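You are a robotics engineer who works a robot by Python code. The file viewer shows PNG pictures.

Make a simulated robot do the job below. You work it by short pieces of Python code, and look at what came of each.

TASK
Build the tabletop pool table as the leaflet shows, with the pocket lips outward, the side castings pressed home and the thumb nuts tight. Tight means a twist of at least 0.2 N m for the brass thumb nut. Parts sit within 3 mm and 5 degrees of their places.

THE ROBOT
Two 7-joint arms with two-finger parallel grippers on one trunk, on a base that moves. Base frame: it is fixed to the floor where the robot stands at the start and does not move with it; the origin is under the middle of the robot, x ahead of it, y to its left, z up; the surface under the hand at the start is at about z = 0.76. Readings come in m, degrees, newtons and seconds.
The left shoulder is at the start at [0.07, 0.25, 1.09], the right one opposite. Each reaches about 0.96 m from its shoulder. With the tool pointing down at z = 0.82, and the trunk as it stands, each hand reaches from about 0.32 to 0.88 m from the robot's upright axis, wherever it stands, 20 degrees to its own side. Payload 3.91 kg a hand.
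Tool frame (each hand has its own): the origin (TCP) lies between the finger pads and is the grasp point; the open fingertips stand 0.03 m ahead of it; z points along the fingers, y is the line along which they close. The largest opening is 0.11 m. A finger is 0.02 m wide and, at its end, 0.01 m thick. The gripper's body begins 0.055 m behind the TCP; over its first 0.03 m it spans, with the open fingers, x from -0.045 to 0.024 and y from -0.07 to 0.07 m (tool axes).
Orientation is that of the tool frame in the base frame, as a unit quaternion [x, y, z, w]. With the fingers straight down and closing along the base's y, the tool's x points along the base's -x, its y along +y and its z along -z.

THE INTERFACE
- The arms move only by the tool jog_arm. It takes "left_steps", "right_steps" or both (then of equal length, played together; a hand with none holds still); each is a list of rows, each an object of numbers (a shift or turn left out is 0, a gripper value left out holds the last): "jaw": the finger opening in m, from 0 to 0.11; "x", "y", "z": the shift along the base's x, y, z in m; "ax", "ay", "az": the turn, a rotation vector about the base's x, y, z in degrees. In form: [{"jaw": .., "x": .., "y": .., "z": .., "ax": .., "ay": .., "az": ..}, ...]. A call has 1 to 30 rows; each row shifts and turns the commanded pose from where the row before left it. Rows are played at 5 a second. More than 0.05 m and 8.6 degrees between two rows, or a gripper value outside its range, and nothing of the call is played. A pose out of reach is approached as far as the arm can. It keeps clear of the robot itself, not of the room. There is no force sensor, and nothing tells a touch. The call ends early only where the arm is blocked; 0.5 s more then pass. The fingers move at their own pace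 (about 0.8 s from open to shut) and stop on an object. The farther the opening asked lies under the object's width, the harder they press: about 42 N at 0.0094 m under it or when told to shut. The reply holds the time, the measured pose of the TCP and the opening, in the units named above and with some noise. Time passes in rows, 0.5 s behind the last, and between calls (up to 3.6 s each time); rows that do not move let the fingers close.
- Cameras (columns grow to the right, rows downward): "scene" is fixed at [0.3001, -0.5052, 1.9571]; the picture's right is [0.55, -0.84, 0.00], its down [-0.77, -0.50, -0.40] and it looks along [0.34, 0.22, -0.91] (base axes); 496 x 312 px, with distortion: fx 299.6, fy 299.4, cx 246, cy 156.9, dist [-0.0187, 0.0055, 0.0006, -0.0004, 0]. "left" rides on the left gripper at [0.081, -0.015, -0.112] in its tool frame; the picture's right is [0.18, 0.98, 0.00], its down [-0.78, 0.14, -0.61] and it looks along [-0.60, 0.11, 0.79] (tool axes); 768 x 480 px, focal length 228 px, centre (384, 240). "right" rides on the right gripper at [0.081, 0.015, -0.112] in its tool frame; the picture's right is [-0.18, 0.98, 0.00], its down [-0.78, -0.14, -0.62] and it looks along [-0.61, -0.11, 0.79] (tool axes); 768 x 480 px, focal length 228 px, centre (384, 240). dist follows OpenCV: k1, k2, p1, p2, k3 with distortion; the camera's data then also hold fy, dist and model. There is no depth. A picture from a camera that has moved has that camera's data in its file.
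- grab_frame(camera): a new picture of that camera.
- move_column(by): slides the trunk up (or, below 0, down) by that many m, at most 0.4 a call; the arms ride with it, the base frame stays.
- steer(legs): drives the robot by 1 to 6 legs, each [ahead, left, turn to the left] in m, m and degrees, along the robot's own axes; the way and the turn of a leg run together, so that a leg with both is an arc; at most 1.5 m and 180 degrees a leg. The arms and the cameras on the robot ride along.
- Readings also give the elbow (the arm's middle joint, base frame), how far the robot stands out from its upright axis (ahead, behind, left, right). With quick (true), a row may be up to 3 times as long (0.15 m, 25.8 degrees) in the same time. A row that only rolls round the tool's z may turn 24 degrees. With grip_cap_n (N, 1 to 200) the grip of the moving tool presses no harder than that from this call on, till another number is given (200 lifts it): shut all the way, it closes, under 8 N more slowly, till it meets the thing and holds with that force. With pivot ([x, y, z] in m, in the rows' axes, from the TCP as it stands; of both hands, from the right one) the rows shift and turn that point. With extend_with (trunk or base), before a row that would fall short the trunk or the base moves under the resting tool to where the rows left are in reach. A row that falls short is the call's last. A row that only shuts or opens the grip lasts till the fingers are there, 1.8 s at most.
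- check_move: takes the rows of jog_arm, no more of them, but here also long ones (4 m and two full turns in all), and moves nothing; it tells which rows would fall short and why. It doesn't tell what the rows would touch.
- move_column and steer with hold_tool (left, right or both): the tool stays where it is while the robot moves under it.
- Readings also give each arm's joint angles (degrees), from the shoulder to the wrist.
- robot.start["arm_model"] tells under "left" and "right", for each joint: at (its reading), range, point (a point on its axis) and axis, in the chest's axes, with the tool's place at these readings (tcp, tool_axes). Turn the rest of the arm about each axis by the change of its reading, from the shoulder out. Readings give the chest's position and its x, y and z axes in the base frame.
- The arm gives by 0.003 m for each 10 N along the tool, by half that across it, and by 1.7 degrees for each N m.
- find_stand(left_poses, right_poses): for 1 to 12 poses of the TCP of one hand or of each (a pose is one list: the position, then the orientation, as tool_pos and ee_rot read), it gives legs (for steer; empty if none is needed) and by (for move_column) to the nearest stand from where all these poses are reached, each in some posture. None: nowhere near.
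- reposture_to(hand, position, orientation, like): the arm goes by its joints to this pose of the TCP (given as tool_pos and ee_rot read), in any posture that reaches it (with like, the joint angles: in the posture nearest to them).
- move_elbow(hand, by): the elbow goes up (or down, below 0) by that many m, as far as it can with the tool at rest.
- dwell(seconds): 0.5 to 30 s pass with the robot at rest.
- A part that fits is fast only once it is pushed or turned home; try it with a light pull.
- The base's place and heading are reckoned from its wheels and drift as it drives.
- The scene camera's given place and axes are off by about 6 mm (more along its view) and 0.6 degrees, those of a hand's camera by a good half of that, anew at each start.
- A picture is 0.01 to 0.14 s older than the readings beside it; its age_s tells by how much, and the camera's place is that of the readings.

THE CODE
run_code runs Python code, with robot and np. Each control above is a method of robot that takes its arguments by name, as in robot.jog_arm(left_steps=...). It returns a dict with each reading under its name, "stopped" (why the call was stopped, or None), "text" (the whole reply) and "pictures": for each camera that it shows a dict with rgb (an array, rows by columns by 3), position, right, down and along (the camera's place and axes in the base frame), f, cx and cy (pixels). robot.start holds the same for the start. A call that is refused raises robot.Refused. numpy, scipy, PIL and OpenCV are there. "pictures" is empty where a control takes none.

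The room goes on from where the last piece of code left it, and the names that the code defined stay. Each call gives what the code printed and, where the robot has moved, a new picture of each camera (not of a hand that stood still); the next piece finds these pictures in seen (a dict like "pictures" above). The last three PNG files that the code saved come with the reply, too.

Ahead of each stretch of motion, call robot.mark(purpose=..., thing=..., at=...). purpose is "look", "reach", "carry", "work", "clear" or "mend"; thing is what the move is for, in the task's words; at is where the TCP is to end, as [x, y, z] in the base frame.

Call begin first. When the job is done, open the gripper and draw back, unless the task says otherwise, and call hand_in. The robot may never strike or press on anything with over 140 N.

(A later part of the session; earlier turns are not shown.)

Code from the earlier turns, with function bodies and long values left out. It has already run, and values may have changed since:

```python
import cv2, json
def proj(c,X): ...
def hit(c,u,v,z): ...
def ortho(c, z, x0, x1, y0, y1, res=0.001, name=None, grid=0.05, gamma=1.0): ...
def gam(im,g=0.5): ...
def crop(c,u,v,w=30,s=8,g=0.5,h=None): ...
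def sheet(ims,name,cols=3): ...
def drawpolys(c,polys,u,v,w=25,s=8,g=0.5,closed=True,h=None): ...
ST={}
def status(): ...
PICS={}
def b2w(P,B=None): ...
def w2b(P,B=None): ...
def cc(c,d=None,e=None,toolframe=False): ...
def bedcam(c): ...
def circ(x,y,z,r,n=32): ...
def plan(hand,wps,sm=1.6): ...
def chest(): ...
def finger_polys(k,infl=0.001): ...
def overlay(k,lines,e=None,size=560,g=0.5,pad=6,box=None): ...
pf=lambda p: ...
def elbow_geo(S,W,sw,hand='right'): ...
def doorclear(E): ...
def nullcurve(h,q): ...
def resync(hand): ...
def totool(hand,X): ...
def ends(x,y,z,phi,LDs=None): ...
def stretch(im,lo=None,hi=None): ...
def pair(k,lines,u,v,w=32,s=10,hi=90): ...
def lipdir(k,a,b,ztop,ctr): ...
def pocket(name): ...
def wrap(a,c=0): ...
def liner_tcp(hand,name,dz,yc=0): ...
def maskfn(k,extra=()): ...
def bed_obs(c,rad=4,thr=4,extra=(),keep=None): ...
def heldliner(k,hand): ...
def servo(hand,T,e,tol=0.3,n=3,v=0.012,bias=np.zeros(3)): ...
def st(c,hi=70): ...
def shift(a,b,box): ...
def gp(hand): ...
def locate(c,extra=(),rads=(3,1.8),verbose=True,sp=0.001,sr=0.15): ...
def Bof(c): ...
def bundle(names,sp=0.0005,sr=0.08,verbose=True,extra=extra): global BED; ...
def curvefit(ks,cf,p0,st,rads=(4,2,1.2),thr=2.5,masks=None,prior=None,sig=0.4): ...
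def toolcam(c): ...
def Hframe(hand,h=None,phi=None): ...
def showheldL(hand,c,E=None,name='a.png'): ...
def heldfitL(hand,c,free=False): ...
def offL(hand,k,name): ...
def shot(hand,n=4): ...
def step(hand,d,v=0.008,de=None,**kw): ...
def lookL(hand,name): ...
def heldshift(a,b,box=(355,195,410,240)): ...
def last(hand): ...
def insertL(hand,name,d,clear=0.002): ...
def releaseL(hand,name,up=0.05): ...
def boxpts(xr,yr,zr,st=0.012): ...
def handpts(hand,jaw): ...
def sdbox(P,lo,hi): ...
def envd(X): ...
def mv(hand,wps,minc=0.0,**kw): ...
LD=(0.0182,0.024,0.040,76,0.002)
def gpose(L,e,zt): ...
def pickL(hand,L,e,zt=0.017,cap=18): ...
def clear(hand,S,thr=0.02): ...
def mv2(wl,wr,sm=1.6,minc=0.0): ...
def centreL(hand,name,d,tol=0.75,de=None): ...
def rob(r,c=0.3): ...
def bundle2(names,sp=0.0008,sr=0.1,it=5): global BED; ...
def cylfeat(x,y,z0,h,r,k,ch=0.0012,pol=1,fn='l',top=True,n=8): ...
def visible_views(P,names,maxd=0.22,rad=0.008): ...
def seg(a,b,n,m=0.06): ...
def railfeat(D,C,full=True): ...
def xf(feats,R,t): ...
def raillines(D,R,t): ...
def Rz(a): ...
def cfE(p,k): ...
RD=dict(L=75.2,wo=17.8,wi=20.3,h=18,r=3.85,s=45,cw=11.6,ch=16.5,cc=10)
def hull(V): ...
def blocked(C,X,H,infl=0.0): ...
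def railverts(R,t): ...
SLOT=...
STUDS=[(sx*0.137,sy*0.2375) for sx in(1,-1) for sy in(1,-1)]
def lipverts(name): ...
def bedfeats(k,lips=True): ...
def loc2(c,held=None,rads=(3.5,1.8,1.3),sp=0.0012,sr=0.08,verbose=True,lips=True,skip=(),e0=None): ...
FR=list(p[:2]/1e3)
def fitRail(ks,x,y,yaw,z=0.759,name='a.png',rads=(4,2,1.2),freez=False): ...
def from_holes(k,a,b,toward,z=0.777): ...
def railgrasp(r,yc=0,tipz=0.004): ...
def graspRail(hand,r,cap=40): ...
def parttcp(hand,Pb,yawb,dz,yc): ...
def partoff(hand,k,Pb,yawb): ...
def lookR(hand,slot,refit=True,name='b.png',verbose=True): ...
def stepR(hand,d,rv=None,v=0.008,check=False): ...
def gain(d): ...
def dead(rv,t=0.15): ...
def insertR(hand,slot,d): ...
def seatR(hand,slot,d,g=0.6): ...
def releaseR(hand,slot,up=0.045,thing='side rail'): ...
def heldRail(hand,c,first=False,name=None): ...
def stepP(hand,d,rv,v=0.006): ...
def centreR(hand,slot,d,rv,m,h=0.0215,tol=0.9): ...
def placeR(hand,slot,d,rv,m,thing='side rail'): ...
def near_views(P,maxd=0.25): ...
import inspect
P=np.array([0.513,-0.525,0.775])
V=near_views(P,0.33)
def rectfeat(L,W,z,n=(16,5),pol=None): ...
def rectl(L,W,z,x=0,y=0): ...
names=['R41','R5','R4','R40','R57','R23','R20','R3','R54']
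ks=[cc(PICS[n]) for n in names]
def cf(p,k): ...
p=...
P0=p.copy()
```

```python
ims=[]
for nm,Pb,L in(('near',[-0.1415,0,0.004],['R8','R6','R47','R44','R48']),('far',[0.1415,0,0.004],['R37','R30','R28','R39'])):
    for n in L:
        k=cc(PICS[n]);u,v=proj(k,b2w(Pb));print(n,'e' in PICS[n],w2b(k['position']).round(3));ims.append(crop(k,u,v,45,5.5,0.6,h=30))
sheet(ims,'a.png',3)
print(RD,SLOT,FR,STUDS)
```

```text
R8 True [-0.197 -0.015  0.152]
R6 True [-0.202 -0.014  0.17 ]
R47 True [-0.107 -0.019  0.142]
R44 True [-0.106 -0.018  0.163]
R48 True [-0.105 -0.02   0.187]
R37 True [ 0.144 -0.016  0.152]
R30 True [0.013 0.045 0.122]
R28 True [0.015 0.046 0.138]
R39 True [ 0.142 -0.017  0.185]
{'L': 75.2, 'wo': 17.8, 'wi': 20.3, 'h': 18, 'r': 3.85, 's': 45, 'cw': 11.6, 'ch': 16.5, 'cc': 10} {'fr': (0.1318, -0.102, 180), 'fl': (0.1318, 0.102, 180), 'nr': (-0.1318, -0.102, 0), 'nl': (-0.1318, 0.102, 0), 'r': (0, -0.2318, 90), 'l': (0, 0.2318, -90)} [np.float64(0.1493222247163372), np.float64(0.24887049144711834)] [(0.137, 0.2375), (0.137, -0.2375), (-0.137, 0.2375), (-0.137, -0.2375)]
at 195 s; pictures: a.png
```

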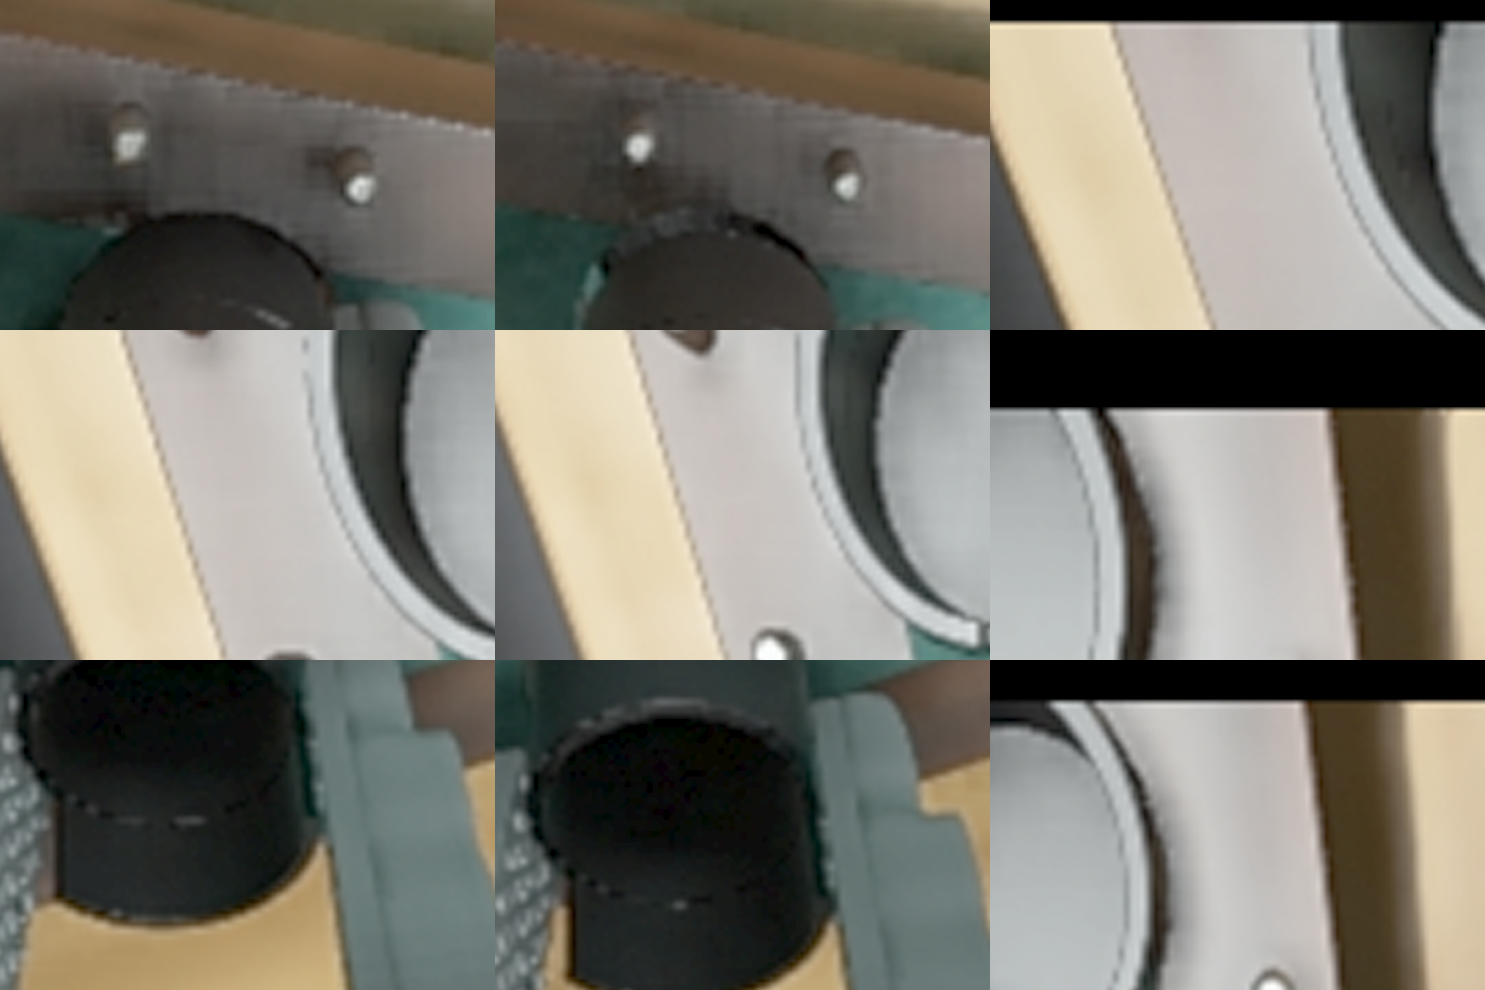

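```python
def pinlines(x,y,h,r,k):
    o=[circ(x,y,0,r,16),circ(x,y,h,r*0.7,16)]
    return o
ims=[];PV={}
for sx in(-1,1):
  for sy in(1,-1):
    Pb=[sx*0.142,sy*0.014,0.004];V=[v for v in near_views(b2w(Pb),0.30) if 'e' in PICS[v[1]]];PV[sx,sy]=V;print(sx,sy,[(v[0],v[1]) for v in V])
for key in[(-1,1),(-1,-1)]:
    for d,n,u,v in PV[key][:12]:
        k=bedcam(PICS[n]);x,y=key[0]*0.142,key[1]*0.014;u,v=proj(k,[x,y,0.004]);im=drawpolys(k,pinlines(x,y,0.008,0.002,k),u,v,14,9,0.6);cv2.putText(im,n,(3,15),0,0.5,(255,255,0));ims.append(im)
sheet(ims,'a.png',6)
ims=[]
for key in[(1,1),(1,-1)]:
    for d,n,u,v in PV[key][:12]:
        k=bedcam(PICS[n]);x,y=key[0]*0.142,key[1]*0.014;u,v=proj(k,[x,y,0.004]);im=drawpolys(k,pinlines(x,y,0.008,0.002,k),u,v,14,9,0.6);cv2.putText(im,n,(3,15),0,0.5,(255,255,0));ims.append(im)
sheet(ims,'b.png',6)
```

```text
-1 1 [(0.161, 'R8'), (0.169, 'R7'), (0.178, 'R6'), (0.192, 'R9'), (0.192, 'R9b'), (0.254, 'L24')]
-1 -1 [(0.143, 'R47'), (0.153, 'R46'), (0.158, 'R8'), (0.163, 'R44'), (0.163, 'R45'), (0.166, 'R7'), (0.169, 'R43'), (0.176, 'R6'), (0.187, 'R48'), (0.19, 'R9'), (0.19, 'R9b'), (0.278, 'R23'), (0.284, 'R21'), (0.284, 'R22'), (0.286, 'R20')]
1 1 [(0.214, 'R31'), (0.256, 'L35'), (0.261, 'L8'), (0.269, 'L7'), (0.274, 'L6'), (0.29, 'L9')]
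1 -1 [(0.138, 'R38'), (0.148, 'R37'), (0.159, 'R36'), (0.163, 'R35'), (0.181, 'R39'), (0.185, 'R30'), (0.194, 'R28'), (0.195, 'R29'), (0.202, 'R27'), (0.22, 'R31'), (0.282, 'L8'), (0.289, 'L7'), (0.294, 'L6')]
at 195 s; pictures: a.png, b.png
```

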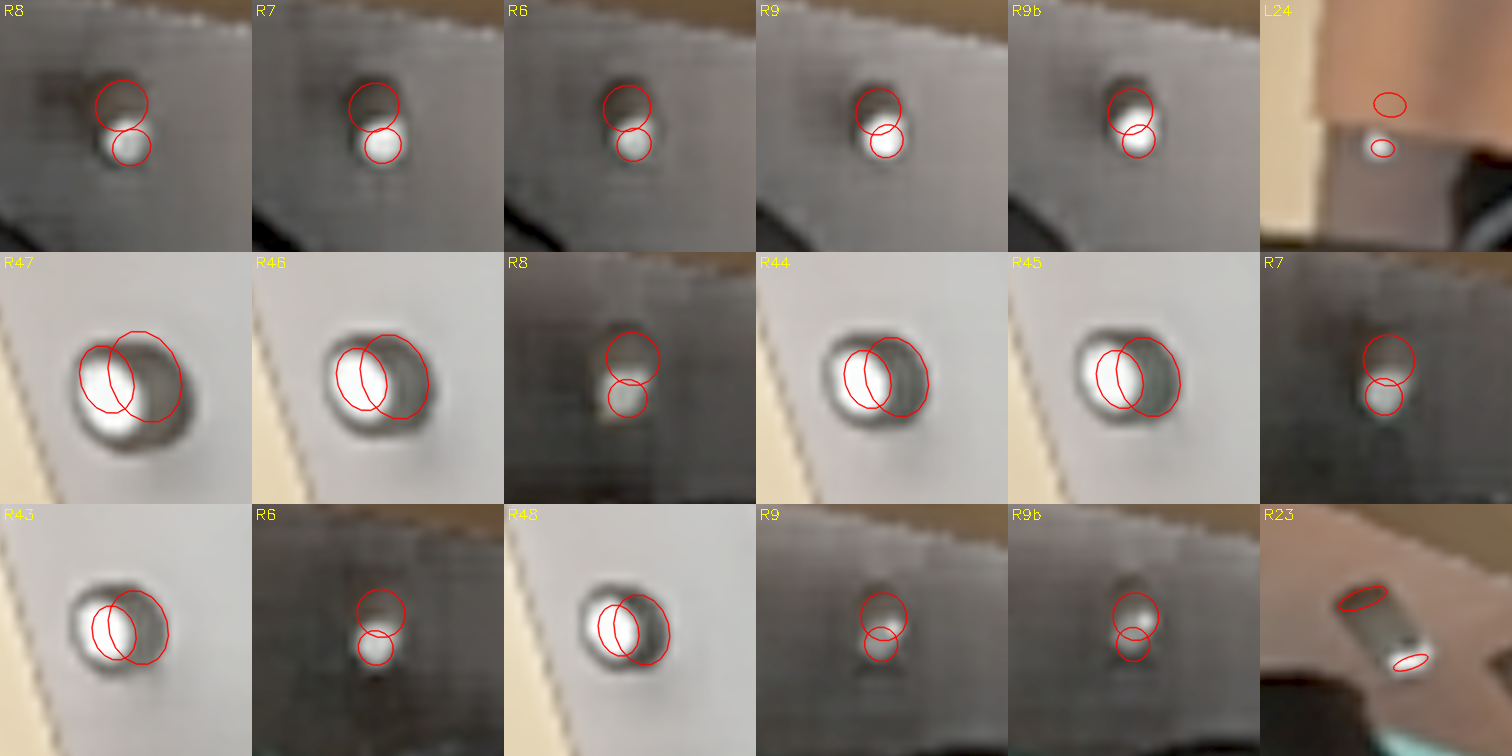

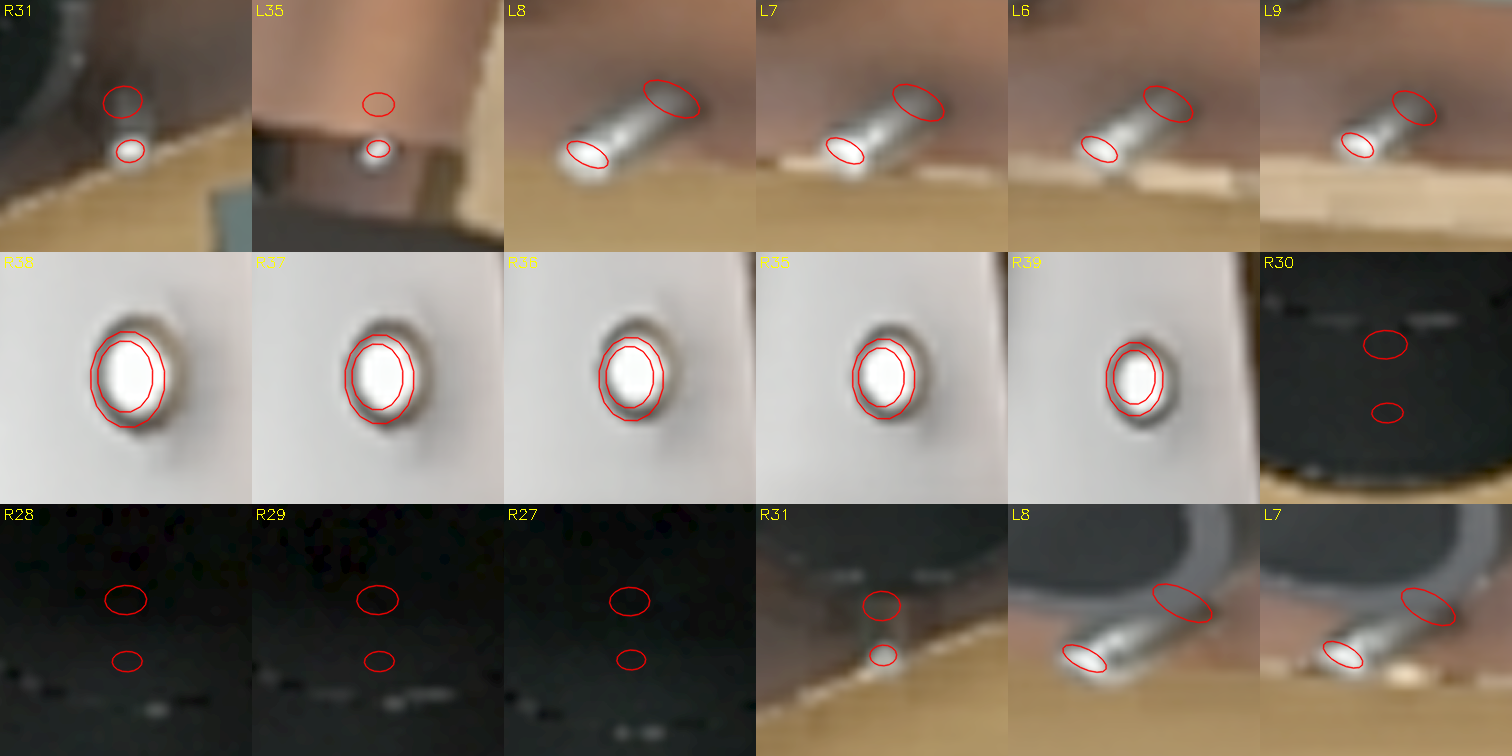

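```python
def boxl(L,W,z0,z1,x=0,y=0):
    a=rectl(L,W,z0,x,y);b=rectl(L,W,z1,x,y);return [a,b]+[np.array([a[i],b[i]]) for i in range(4)]
def sclines(R,t,D): return [R.apply(l)+t for l in boxl(D['L']/1e3,D['W']/1e3,(D['h']-D['t'])/1e3,D['h']/1e3)+boxl(D['Lb']/1e3,D['W']/1e3,0,(D['h']-D['t'])/1e3)]
SD=dict(L=75.2,W=14.4,h=21,t=3,Lb=52)
ims=[]
for n,q in(('R41',[519.94,-523.3,-35.67]),('R4',[520.15,-523.72,-35.7]),('R40',[520.52,-522.72,-35.27]),('R3',[520.05,-522.57,-35.68])):
    k=cc(PICS[n]);ims.append(overlay(k,sclines(Rz(q[2]),np.array([q[0]/1e3,q[1]/1e3,0.77934-0.021]),SD),size=700,g=0.6))
sheet(ims,'a.png',2)
sheet([gam(PICS[n]['rgb'],0.7) for n in('R0','L0','R1','R41')],'b.png',2)
```

```text
at 195 s; pictures: a.png, b.png
```

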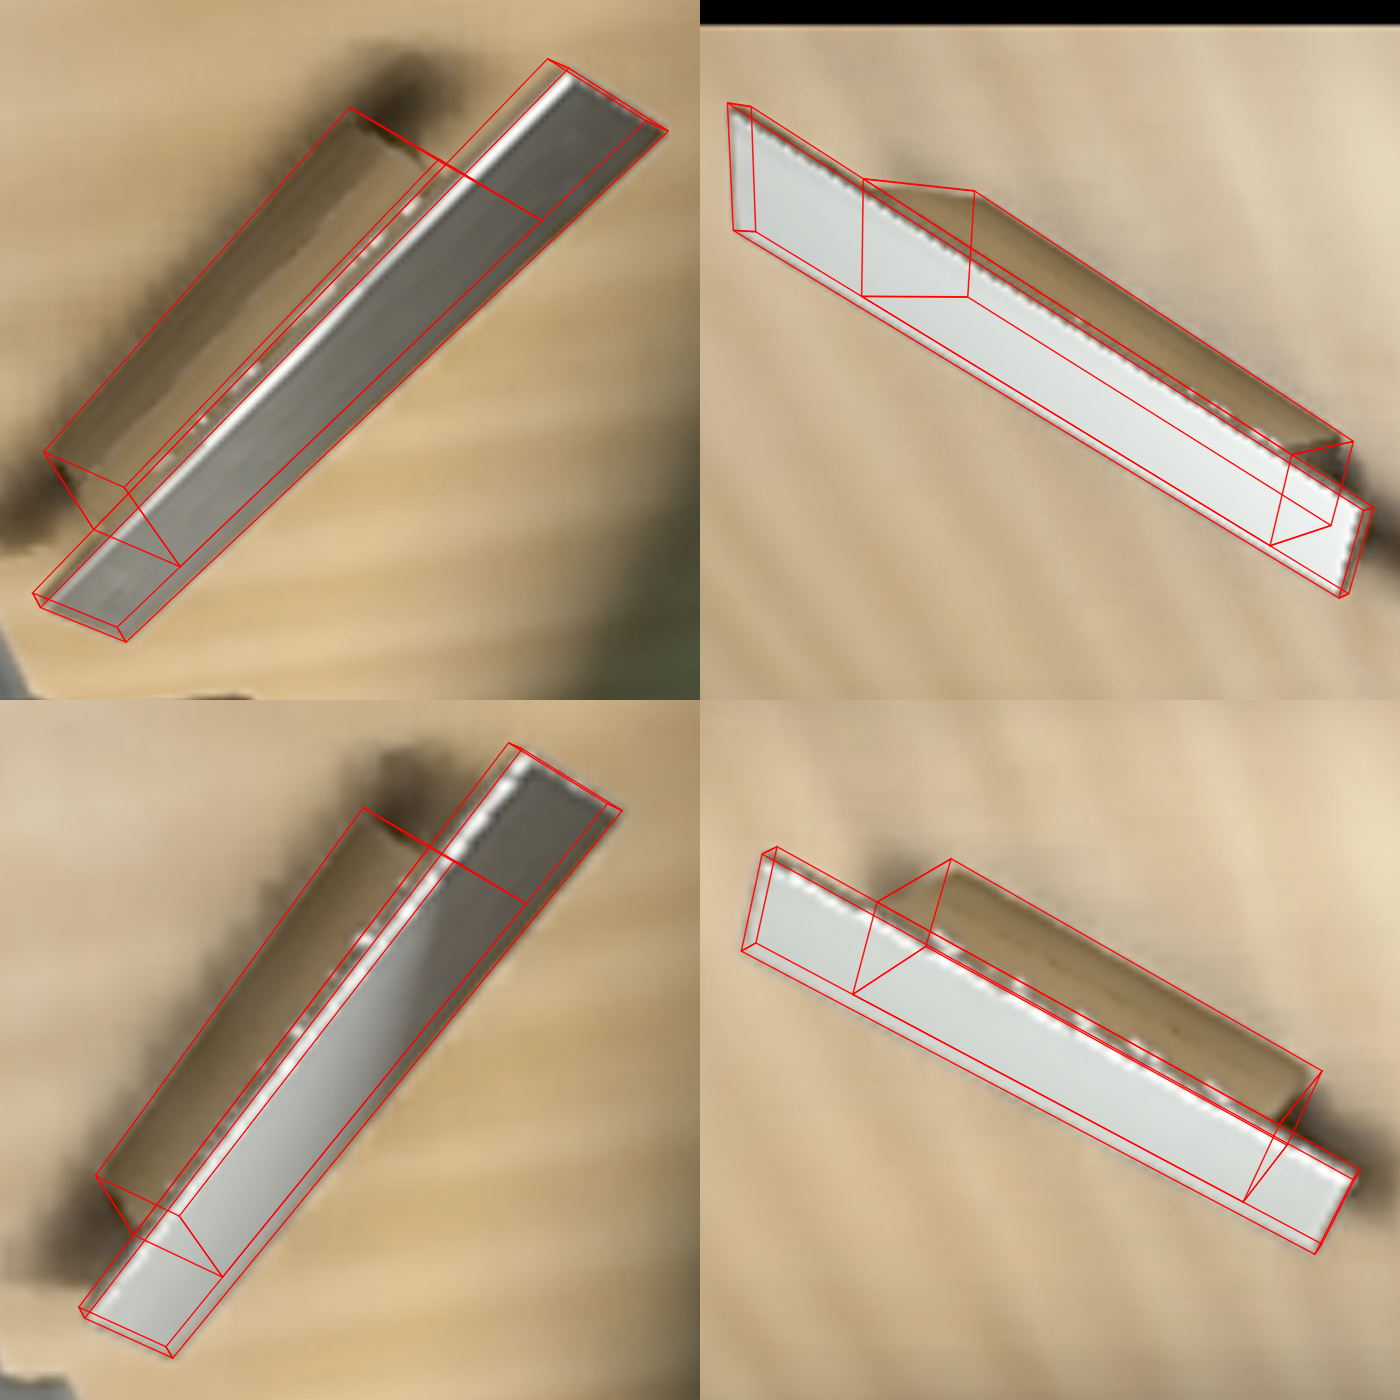

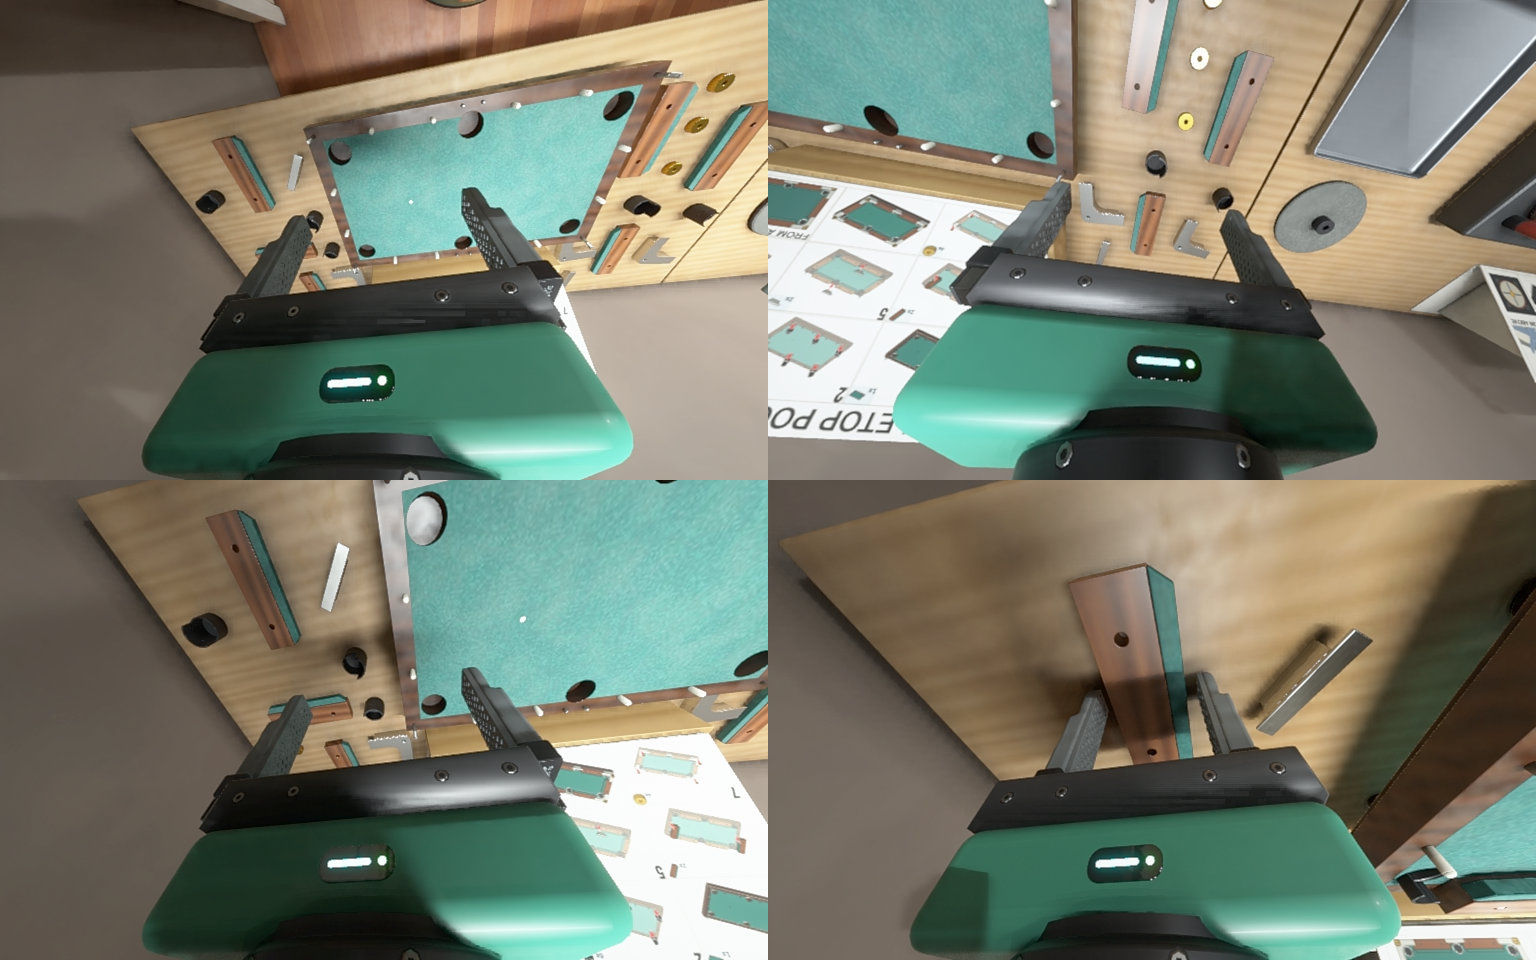

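```python
k=cc(PICS['R41'])
for uv in((748,122),(604,321)): print(w2b(hit(k,uv,0.762)).round(3))
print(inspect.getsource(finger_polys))
ims=[]
for n in('R58','L47'):
    c=PICS[n];k=toolcam(c);g=c['gap']/2;print(c['gap'])
    for s in(1,-1):
        u,v=proj(k,[0,s*(g+0.005),0.022]);L=[np.array([[-.01,s*g,.03],[.01,s*g,.03],[.01,s*(g+.01),.03],[-.01,s*(g+.01),.03]]),np.array([[-.01,s*g,.025],[.01,s*g,.025]]),np.array([[-.01,s*g,.02],[.01,s*g,.02]])]
        ims.append(drawpolys(k,L,u,v,28,7,0.6));ims.append(crop(k,u,v,28,7,0.6))
sheet(ims,'a.png',4)
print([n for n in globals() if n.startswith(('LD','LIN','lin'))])
```

```text
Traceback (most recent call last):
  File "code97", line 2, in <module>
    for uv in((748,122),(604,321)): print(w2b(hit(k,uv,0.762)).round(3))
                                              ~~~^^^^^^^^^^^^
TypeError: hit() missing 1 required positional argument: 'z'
at 195 s; pictures: none, as the robot has not moved
```

```python
k=cc(PICS['R41'])
for uv in((748,122),(604,321)): print(w2b(hit(k,*uv,0.762)).round(3))
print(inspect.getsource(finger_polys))
ims=[]
for n in('R58','L47'):
    c=PICS[n];k=toolcam(c);g=c['gap']/2;print(c['gap'])
    for s in(1,-1):
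        u,v=proj(k,[0,s*(g+0.005),0.022]);L=[np.array([[-.01,s*g,.03],[.01,s*g,.03],[.01,s*(g+.01),.03],[-.01,s*(g+.01),.03]]),np.array([[-.01,s*g,.025],[.01,s*g,.025]]),np.array([[-.01,s*g,.02],[.01,s*g,.02]])]
        ims.append(drawpolys(k,L,u,v,28,7,0.6));ims.append(crop(k,u,v,28,7,0.6))
sheet(ims,'a.png',4)
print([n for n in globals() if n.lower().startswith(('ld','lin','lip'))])
```

```text
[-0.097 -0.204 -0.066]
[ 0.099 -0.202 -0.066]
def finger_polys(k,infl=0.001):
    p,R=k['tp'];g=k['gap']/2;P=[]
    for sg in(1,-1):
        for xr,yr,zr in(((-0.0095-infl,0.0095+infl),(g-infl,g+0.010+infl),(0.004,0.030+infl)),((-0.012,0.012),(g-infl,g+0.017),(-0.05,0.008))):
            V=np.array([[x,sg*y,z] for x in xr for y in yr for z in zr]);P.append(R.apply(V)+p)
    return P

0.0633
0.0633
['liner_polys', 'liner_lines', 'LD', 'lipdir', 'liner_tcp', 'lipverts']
at 195 s; pictures: a.png
```

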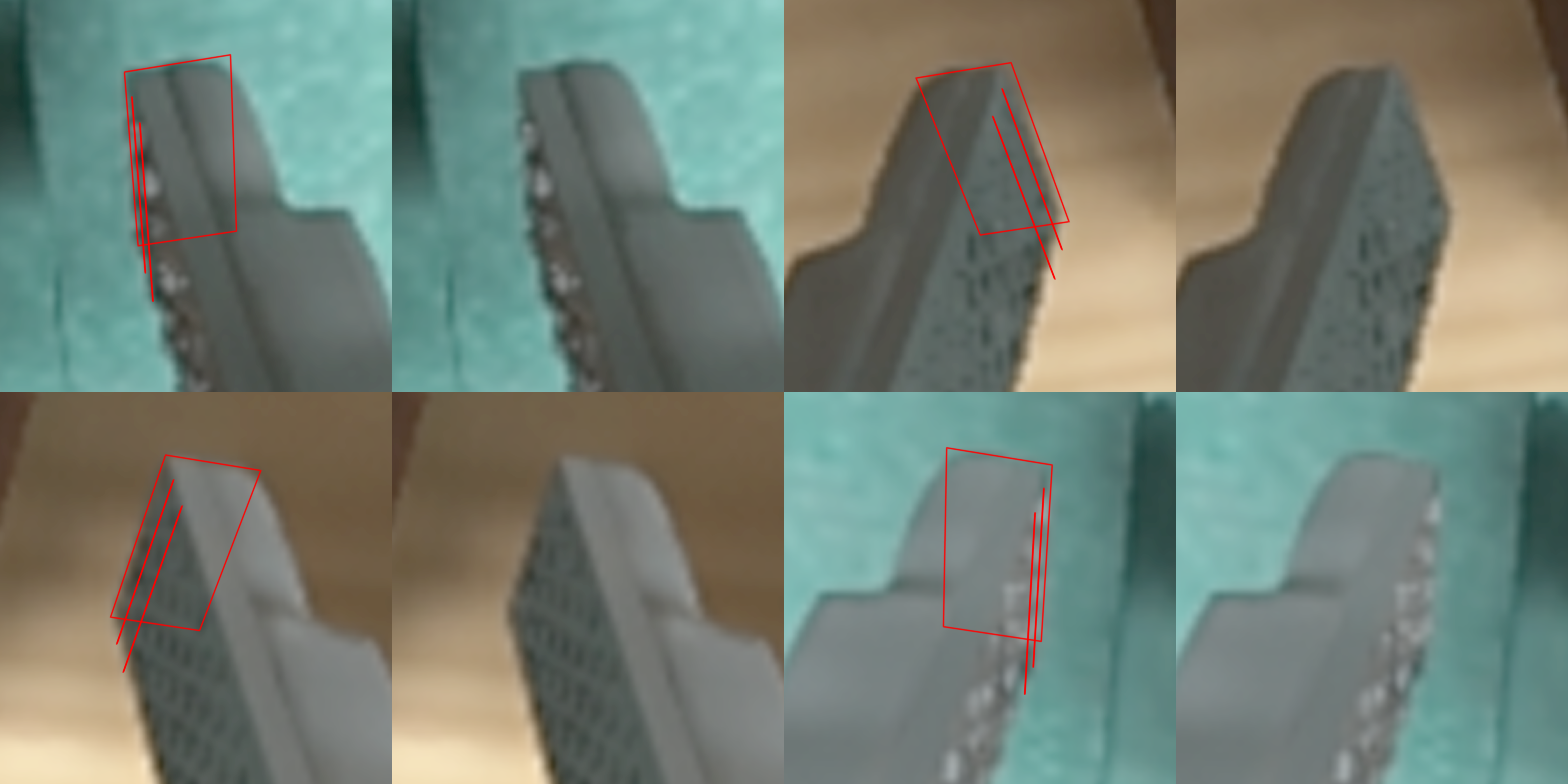

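```python
print(LD)
ims=[]
for n in('R41','R40','R5','R4','R20','R23','L3','L10','L16'):
    im=gam(PICS[n]['rgb'],0.5).copy();cv2.putText(im,n,(3,15),0,0.5,(255,255,0));ims.append(im[:400]);print(n,w2b(cc(PICS[n])['position']).round(3))
sheet(ims[:4],'a.png',2);sheet(ims[4:],'b.png',2)
```

```text
(0.0182, 0.024, 0.04, 76, 0.002)
R41 [-0.157 -0.395  0.073]
R40 [-0.157 -0.396  0.139]
R5 [ 0.061 -0.305  0.087]
R4 [ 0.059 -0.306  0.122]
R20 [-0.211 -0.256  0.141]
R23 [-0.21  -0.257  0.119]
L3 [-0.016  0.342  0.338]
L10 [0.125 0.438 0.13 ]
L16 [-0.114  0.328  0.148]
at 195 s; pictures: a.png, b.png
```

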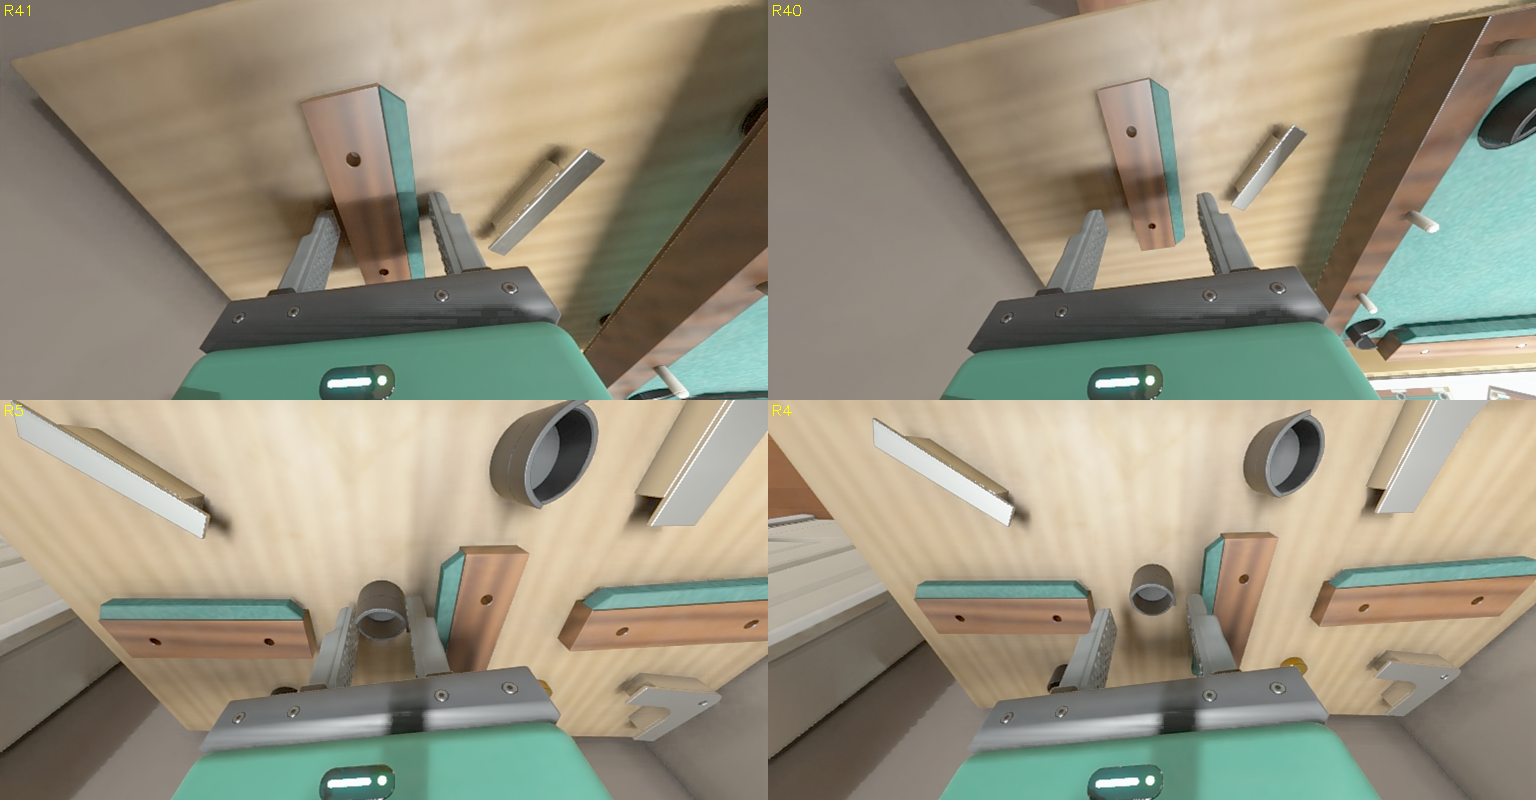

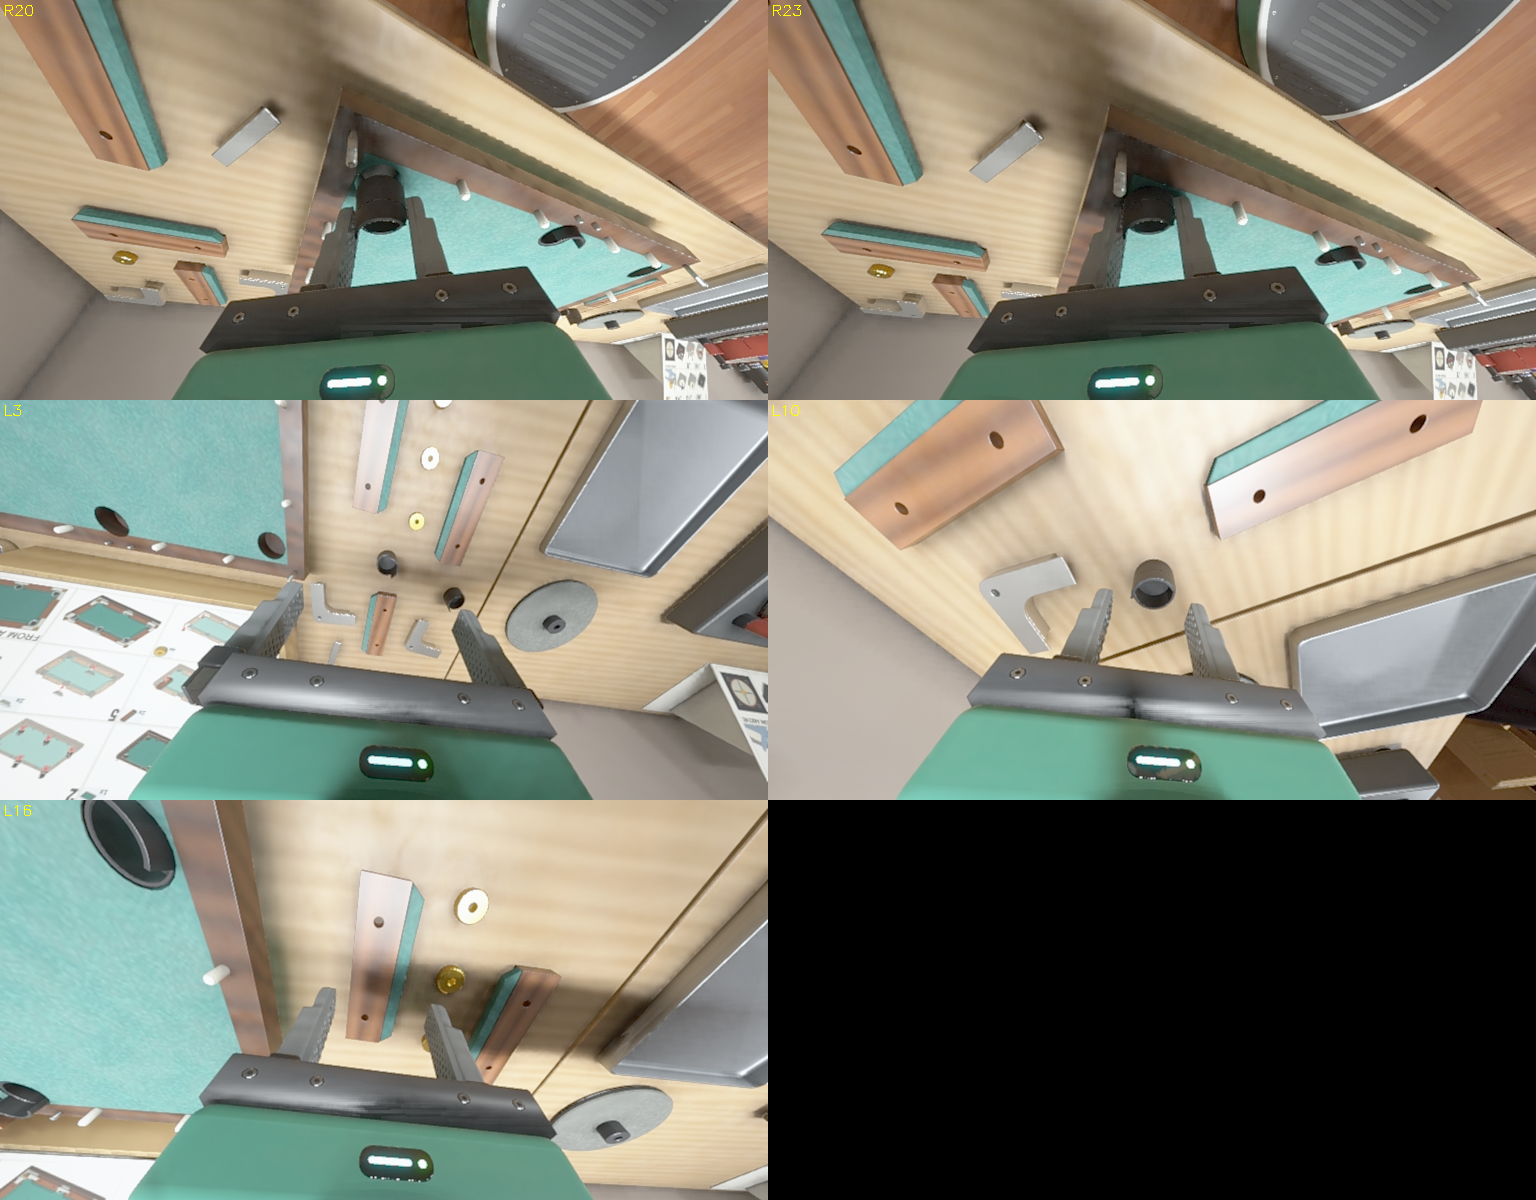

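```python
SD=dict(L=75.2,W=14.4,h=21,t=3,Lb=50)
print(near_views([0.94,0.078,0.78],0.42))
names=['L5','L4','L3','L15','L10','L25']
ks=[cc(PICS[n]) for n in names]
sheet([ortho(k,0.7795,0.74,1.02,-0.03,0.35,0.0007,grid=0.02,gamma=0.7) for k in ks],'a.png',3)
for n,k in zip(names,ks): print(n,k['position'].round(3),PICS[n].get('e'))
```

```text
[(0.289, 'L5', 59, 229), (0.316, 'L4', 114, 204)]
L5 [0.686 0.09  0.917] None
L4 [0.681 0.089 0.96 ] None
L3 [0.588 0.133 1.166] [ 0.00074716 -0.0000155   0.00122664 -0.0001927   0.00041885 -0.00044136]
L15 [0.45  0.063 1.023] [ 0.00006584 -0.00049659 -0.00031393 -0.00017571  0.00123071  0.00116427]
L10 [0.73  0.225 0.958] None
L25 [0.542 0.252 0.966] None
at 195 s; pictures: a.png
```

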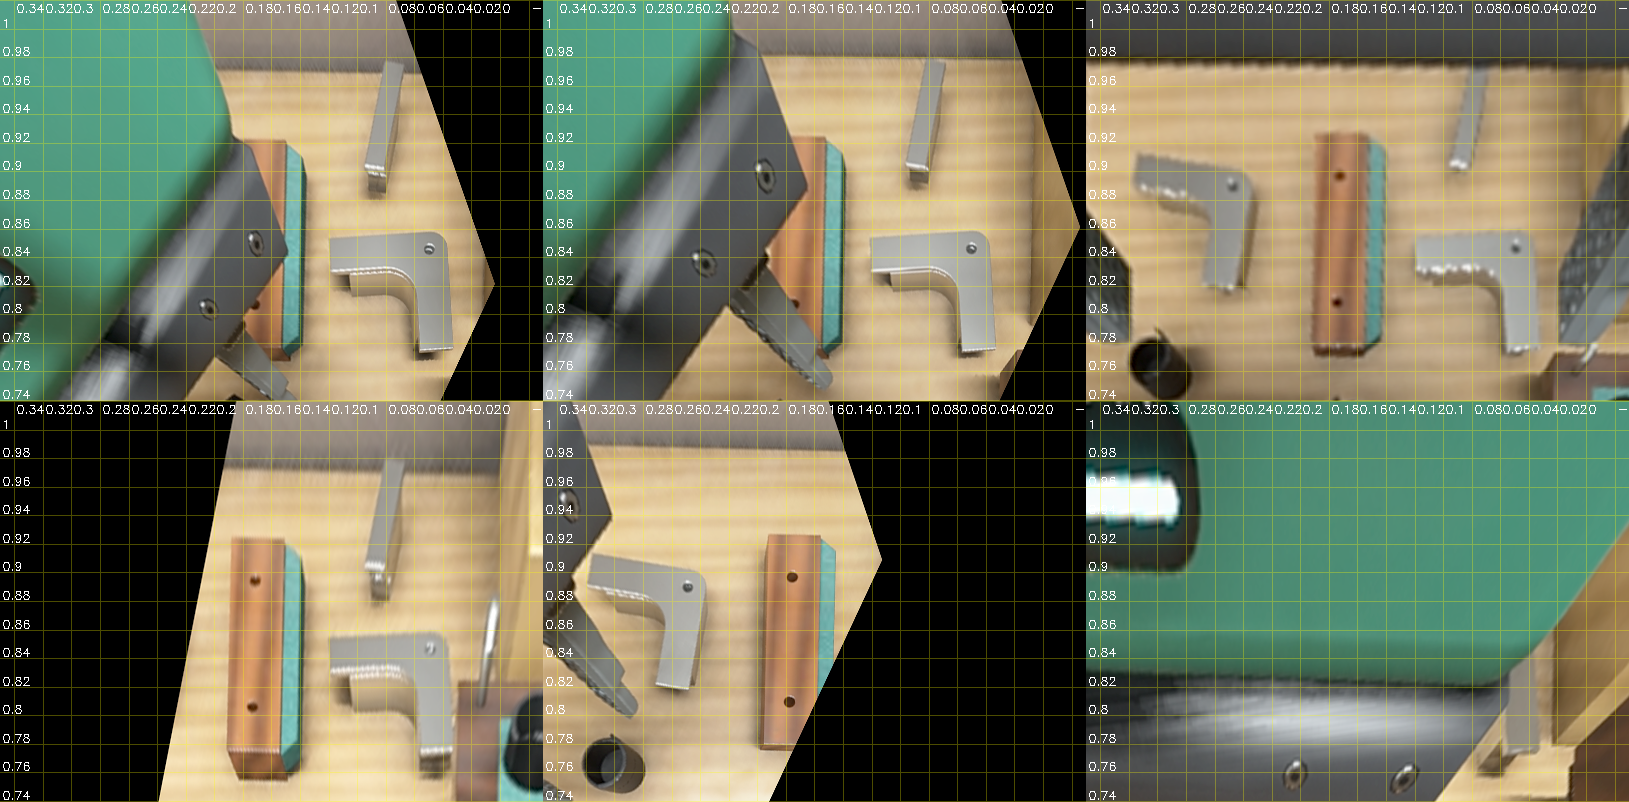

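```python
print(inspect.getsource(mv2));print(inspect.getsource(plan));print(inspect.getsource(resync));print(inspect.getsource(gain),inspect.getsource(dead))
SD=dict(L=75.3,W=14.5,h=21,t=3,Lb=50)
def scfeat(fn='r'): return [(X,s,fn) for X,s,_ in rectfeat(SD['L']/1e3,SD['W']/1e3,SD['h']/1e3,(24,6))]
def scverts(R,t): return R.apply(np.concatenate([rectl(SD['L']/1e3,SD['W']/1e3,z) for z in(0.018,0.021)]+[rectl(SD['Lb']/1e3,SD['W']/1e3,0)]))+t
def fitSC(ks,x,y,yaw,z=0.7585,name='a.png',rads=(4,2,1.2),freez=False,fn='r'):
    def cf(p,k): return xf(scfeat(fn),Rz(p[2]),np.array([p[0],p[1],p[3] if freez else z*1e3])/1e3)
    p,e,E=curvefit(ks,cf,[x*1e3,y*1e3,yaw]+([z*1e3] if freez else []),0.1,rads=rads,thr=2.5);zz=p[3]/1e3 if freez else z
    print('side casting',p.round(2),e)
    if name: sheet([overlay(k,sclines(Rz(p[2]),np.array([p[0]/1e3,p[1]/1e3,zz]),SD)[1:2]+sclines(Rz(p[2]),np.array([p[0]/1e3,p[1]/1e3,zz]),SD)[6:7],ee,size=560,g=0.7) for k,ee in zip(ks,E)],name,2)
    return np.array([p[0]/1e3,p[1]/1e3,zz,p[2]])
SCL=fitSC([cc(PICS[n]) for n in('L5','L4')],0.939,0.080,-9.5,rads=(3,2,1.2))
SCR=np.array([0.5198,-0.5229,0.7585,-35.55])
print(chest())
```

```text
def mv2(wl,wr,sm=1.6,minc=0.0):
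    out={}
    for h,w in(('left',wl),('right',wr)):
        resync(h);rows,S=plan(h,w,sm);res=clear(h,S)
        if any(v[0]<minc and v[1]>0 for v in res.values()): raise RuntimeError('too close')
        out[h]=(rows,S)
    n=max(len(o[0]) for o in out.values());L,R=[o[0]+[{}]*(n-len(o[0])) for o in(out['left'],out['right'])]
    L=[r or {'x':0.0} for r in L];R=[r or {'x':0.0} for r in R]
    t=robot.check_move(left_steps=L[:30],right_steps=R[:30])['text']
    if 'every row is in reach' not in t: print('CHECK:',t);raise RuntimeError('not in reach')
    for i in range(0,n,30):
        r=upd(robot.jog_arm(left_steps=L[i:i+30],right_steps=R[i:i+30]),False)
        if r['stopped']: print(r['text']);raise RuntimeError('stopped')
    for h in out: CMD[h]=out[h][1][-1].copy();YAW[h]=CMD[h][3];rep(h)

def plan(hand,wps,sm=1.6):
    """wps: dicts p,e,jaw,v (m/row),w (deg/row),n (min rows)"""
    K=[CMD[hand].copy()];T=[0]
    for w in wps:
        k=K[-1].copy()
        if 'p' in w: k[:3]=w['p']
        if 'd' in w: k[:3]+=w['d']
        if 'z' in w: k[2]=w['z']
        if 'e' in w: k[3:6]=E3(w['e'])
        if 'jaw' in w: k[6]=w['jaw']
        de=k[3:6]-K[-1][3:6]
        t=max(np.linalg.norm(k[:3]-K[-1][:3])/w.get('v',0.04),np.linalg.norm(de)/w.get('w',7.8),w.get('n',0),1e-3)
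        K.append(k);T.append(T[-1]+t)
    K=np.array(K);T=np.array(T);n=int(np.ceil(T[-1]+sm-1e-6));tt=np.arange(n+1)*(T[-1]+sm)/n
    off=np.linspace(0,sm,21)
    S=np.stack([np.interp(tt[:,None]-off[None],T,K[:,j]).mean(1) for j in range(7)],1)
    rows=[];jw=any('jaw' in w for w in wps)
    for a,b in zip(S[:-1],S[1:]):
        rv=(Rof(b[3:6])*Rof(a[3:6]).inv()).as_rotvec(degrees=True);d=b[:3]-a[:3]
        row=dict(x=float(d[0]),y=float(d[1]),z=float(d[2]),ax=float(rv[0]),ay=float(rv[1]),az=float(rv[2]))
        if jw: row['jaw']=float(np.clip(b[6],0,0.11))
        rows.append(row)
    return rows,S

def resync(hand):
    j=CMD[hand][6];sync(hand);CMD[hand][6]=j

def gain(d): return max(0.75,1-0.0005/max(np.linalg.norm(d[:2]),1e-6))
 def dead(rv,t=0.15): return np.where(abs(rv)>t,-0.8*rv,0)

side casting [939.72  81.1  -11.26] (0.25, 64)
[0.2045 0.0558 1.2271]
at 195 s; pictures: a.png
```

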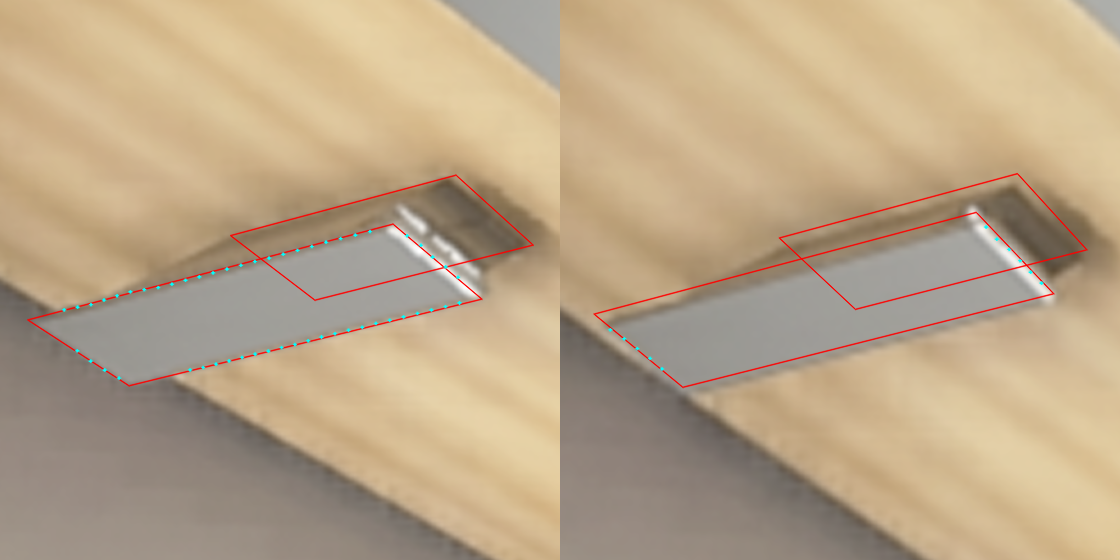

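```python
_envd0=envd
def envd(X):
    o=_envd0(X);Q=w2b(X);o['back']=0.411-Q[:,0];A=np.abs(Q);A[:,2]=Q[:,2];del o['dowel']
    o['rail']=np.minimum(sdbox(A,(.100,.027,0),(.1496,.177,.018)),sdbox(A,(-.01,.200,0),(.075,.2496,.018)))
    return o
def dry(hand,wps,sm=1.6):
    resync(hand);rows,S=plan(hand,wps,sm);clear(hand,S);t=robot.check_move(**{hand+'_steps':rows[:30]})['text'];print(len(rows),t[:600]);return rows,S
wl=[dict(p=[0.74,0.085,0.918],e=[-5,0,0],jaw=0.05),dict(p=[0.9395,0.080,0.890],e=[-11.2,0,0],jaw=0.036)]
wr=[dict(p=[0.5198,-0.5229,0.890],e=[-35.5,0,0],jaw=0.036,v=0.025,w=6)]
dry('left',wl);dry('right',wr)
print(ST['left_joint angles'],ST['right_joint angles'])
```

```text
clear: {'wrist-back': (15.9, 11)} of 12
11 every row is in reach
clear: {'elbow-door': (21.2, 4), 'tip-rail': (19.7, 5)} of 9
8 every row is in reach
[69.2, 9.2, -91.1, 109.2, 69.0, -92.5, 93.7] [49.0, 98.9, -75.3, 121.6, 81.1, -65.3, 31.3]
at 195 s; pictures: scene
```

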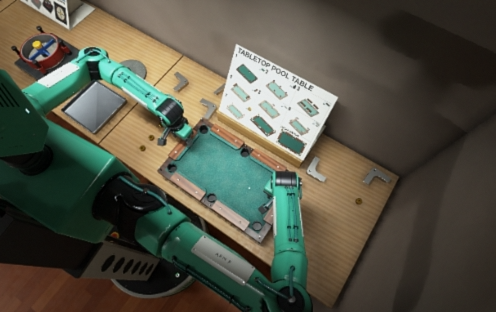

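```python
robot.mark(purpose='reach',thing='side castings',at=[0.9395,0.080,0.890])
mv2(wl,wr)
cl=shot('left',6);cr=shot('right',6)
status()
SCL=fitSC([cc(cl)],*SCL[[0,1,3]],name='a.png',rads=(6,3,1.5))
SCR=fitSC([cc(cr)],*SCR[[0,1,3]],name='b.png',rads=(6,3,1.5))
```

```text
clear: {'wrist-back': (15.9, 11)} of 12
clear: {'elbow-door': (21.2, 4), 'tip-rail': (19.7, 5)} of 9
left [0.9413 0.0795 0.8891] [-11.25  -0.01   0.11] gap 0.0363 | meas-cmd mm [ 1.8 -0.5 -0.9] deg [ 0.11 -0.01 -0.05] | elb [0.6407, 0.2942, 1.1313] q [76.2, -4.5, -86.0, 38.4, 77.3, -82.1, 27.2] t 197.3
right [ 0.5187 -0.5215  0.8892] [-35.53  -0.     0.  ] gap 0.0366 | meas-cmd mm [-1.1  1.4 -0.8] deg [ 0.    0.   -0.03] | elb [0.2346, -0.5734, 1.3165] q [47.0, 111.1, -85.7, 118.5, 85.4, -51.0, 49.9] t 197.3
left [0.9413 0.0795 0.8891] [-11.25  -0.01   0.11] gap 0.0363 q [76.2, -4.5, -86.0, 38.4, 77.3, -82.1, 27.2] elb [0.6407, 0.2942, 1.1313]
right [ 0.5187 -0.5215  0.8892] [-35.53  -0.     0.  ] gap 0.0366 q [47.0, 111.1, -85.7, 118.5, 85.4, -51.0, 49.9] elb [0.2346, -0.5734, 1.3165]
t 197.3 chest [0.2041, 0.0558, 1.2295] base [0.1998, 0.0604, 4.7] out [0.794, 0.29, 0.311, 0.695]
side casting [943.83  81.3  -10.94] (0.26, 60)
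side casting [ 519.71 -523.51  -35.45] (0.45, 55)
at 197 s; pictures: scene, right, left, a.png, b.png
```

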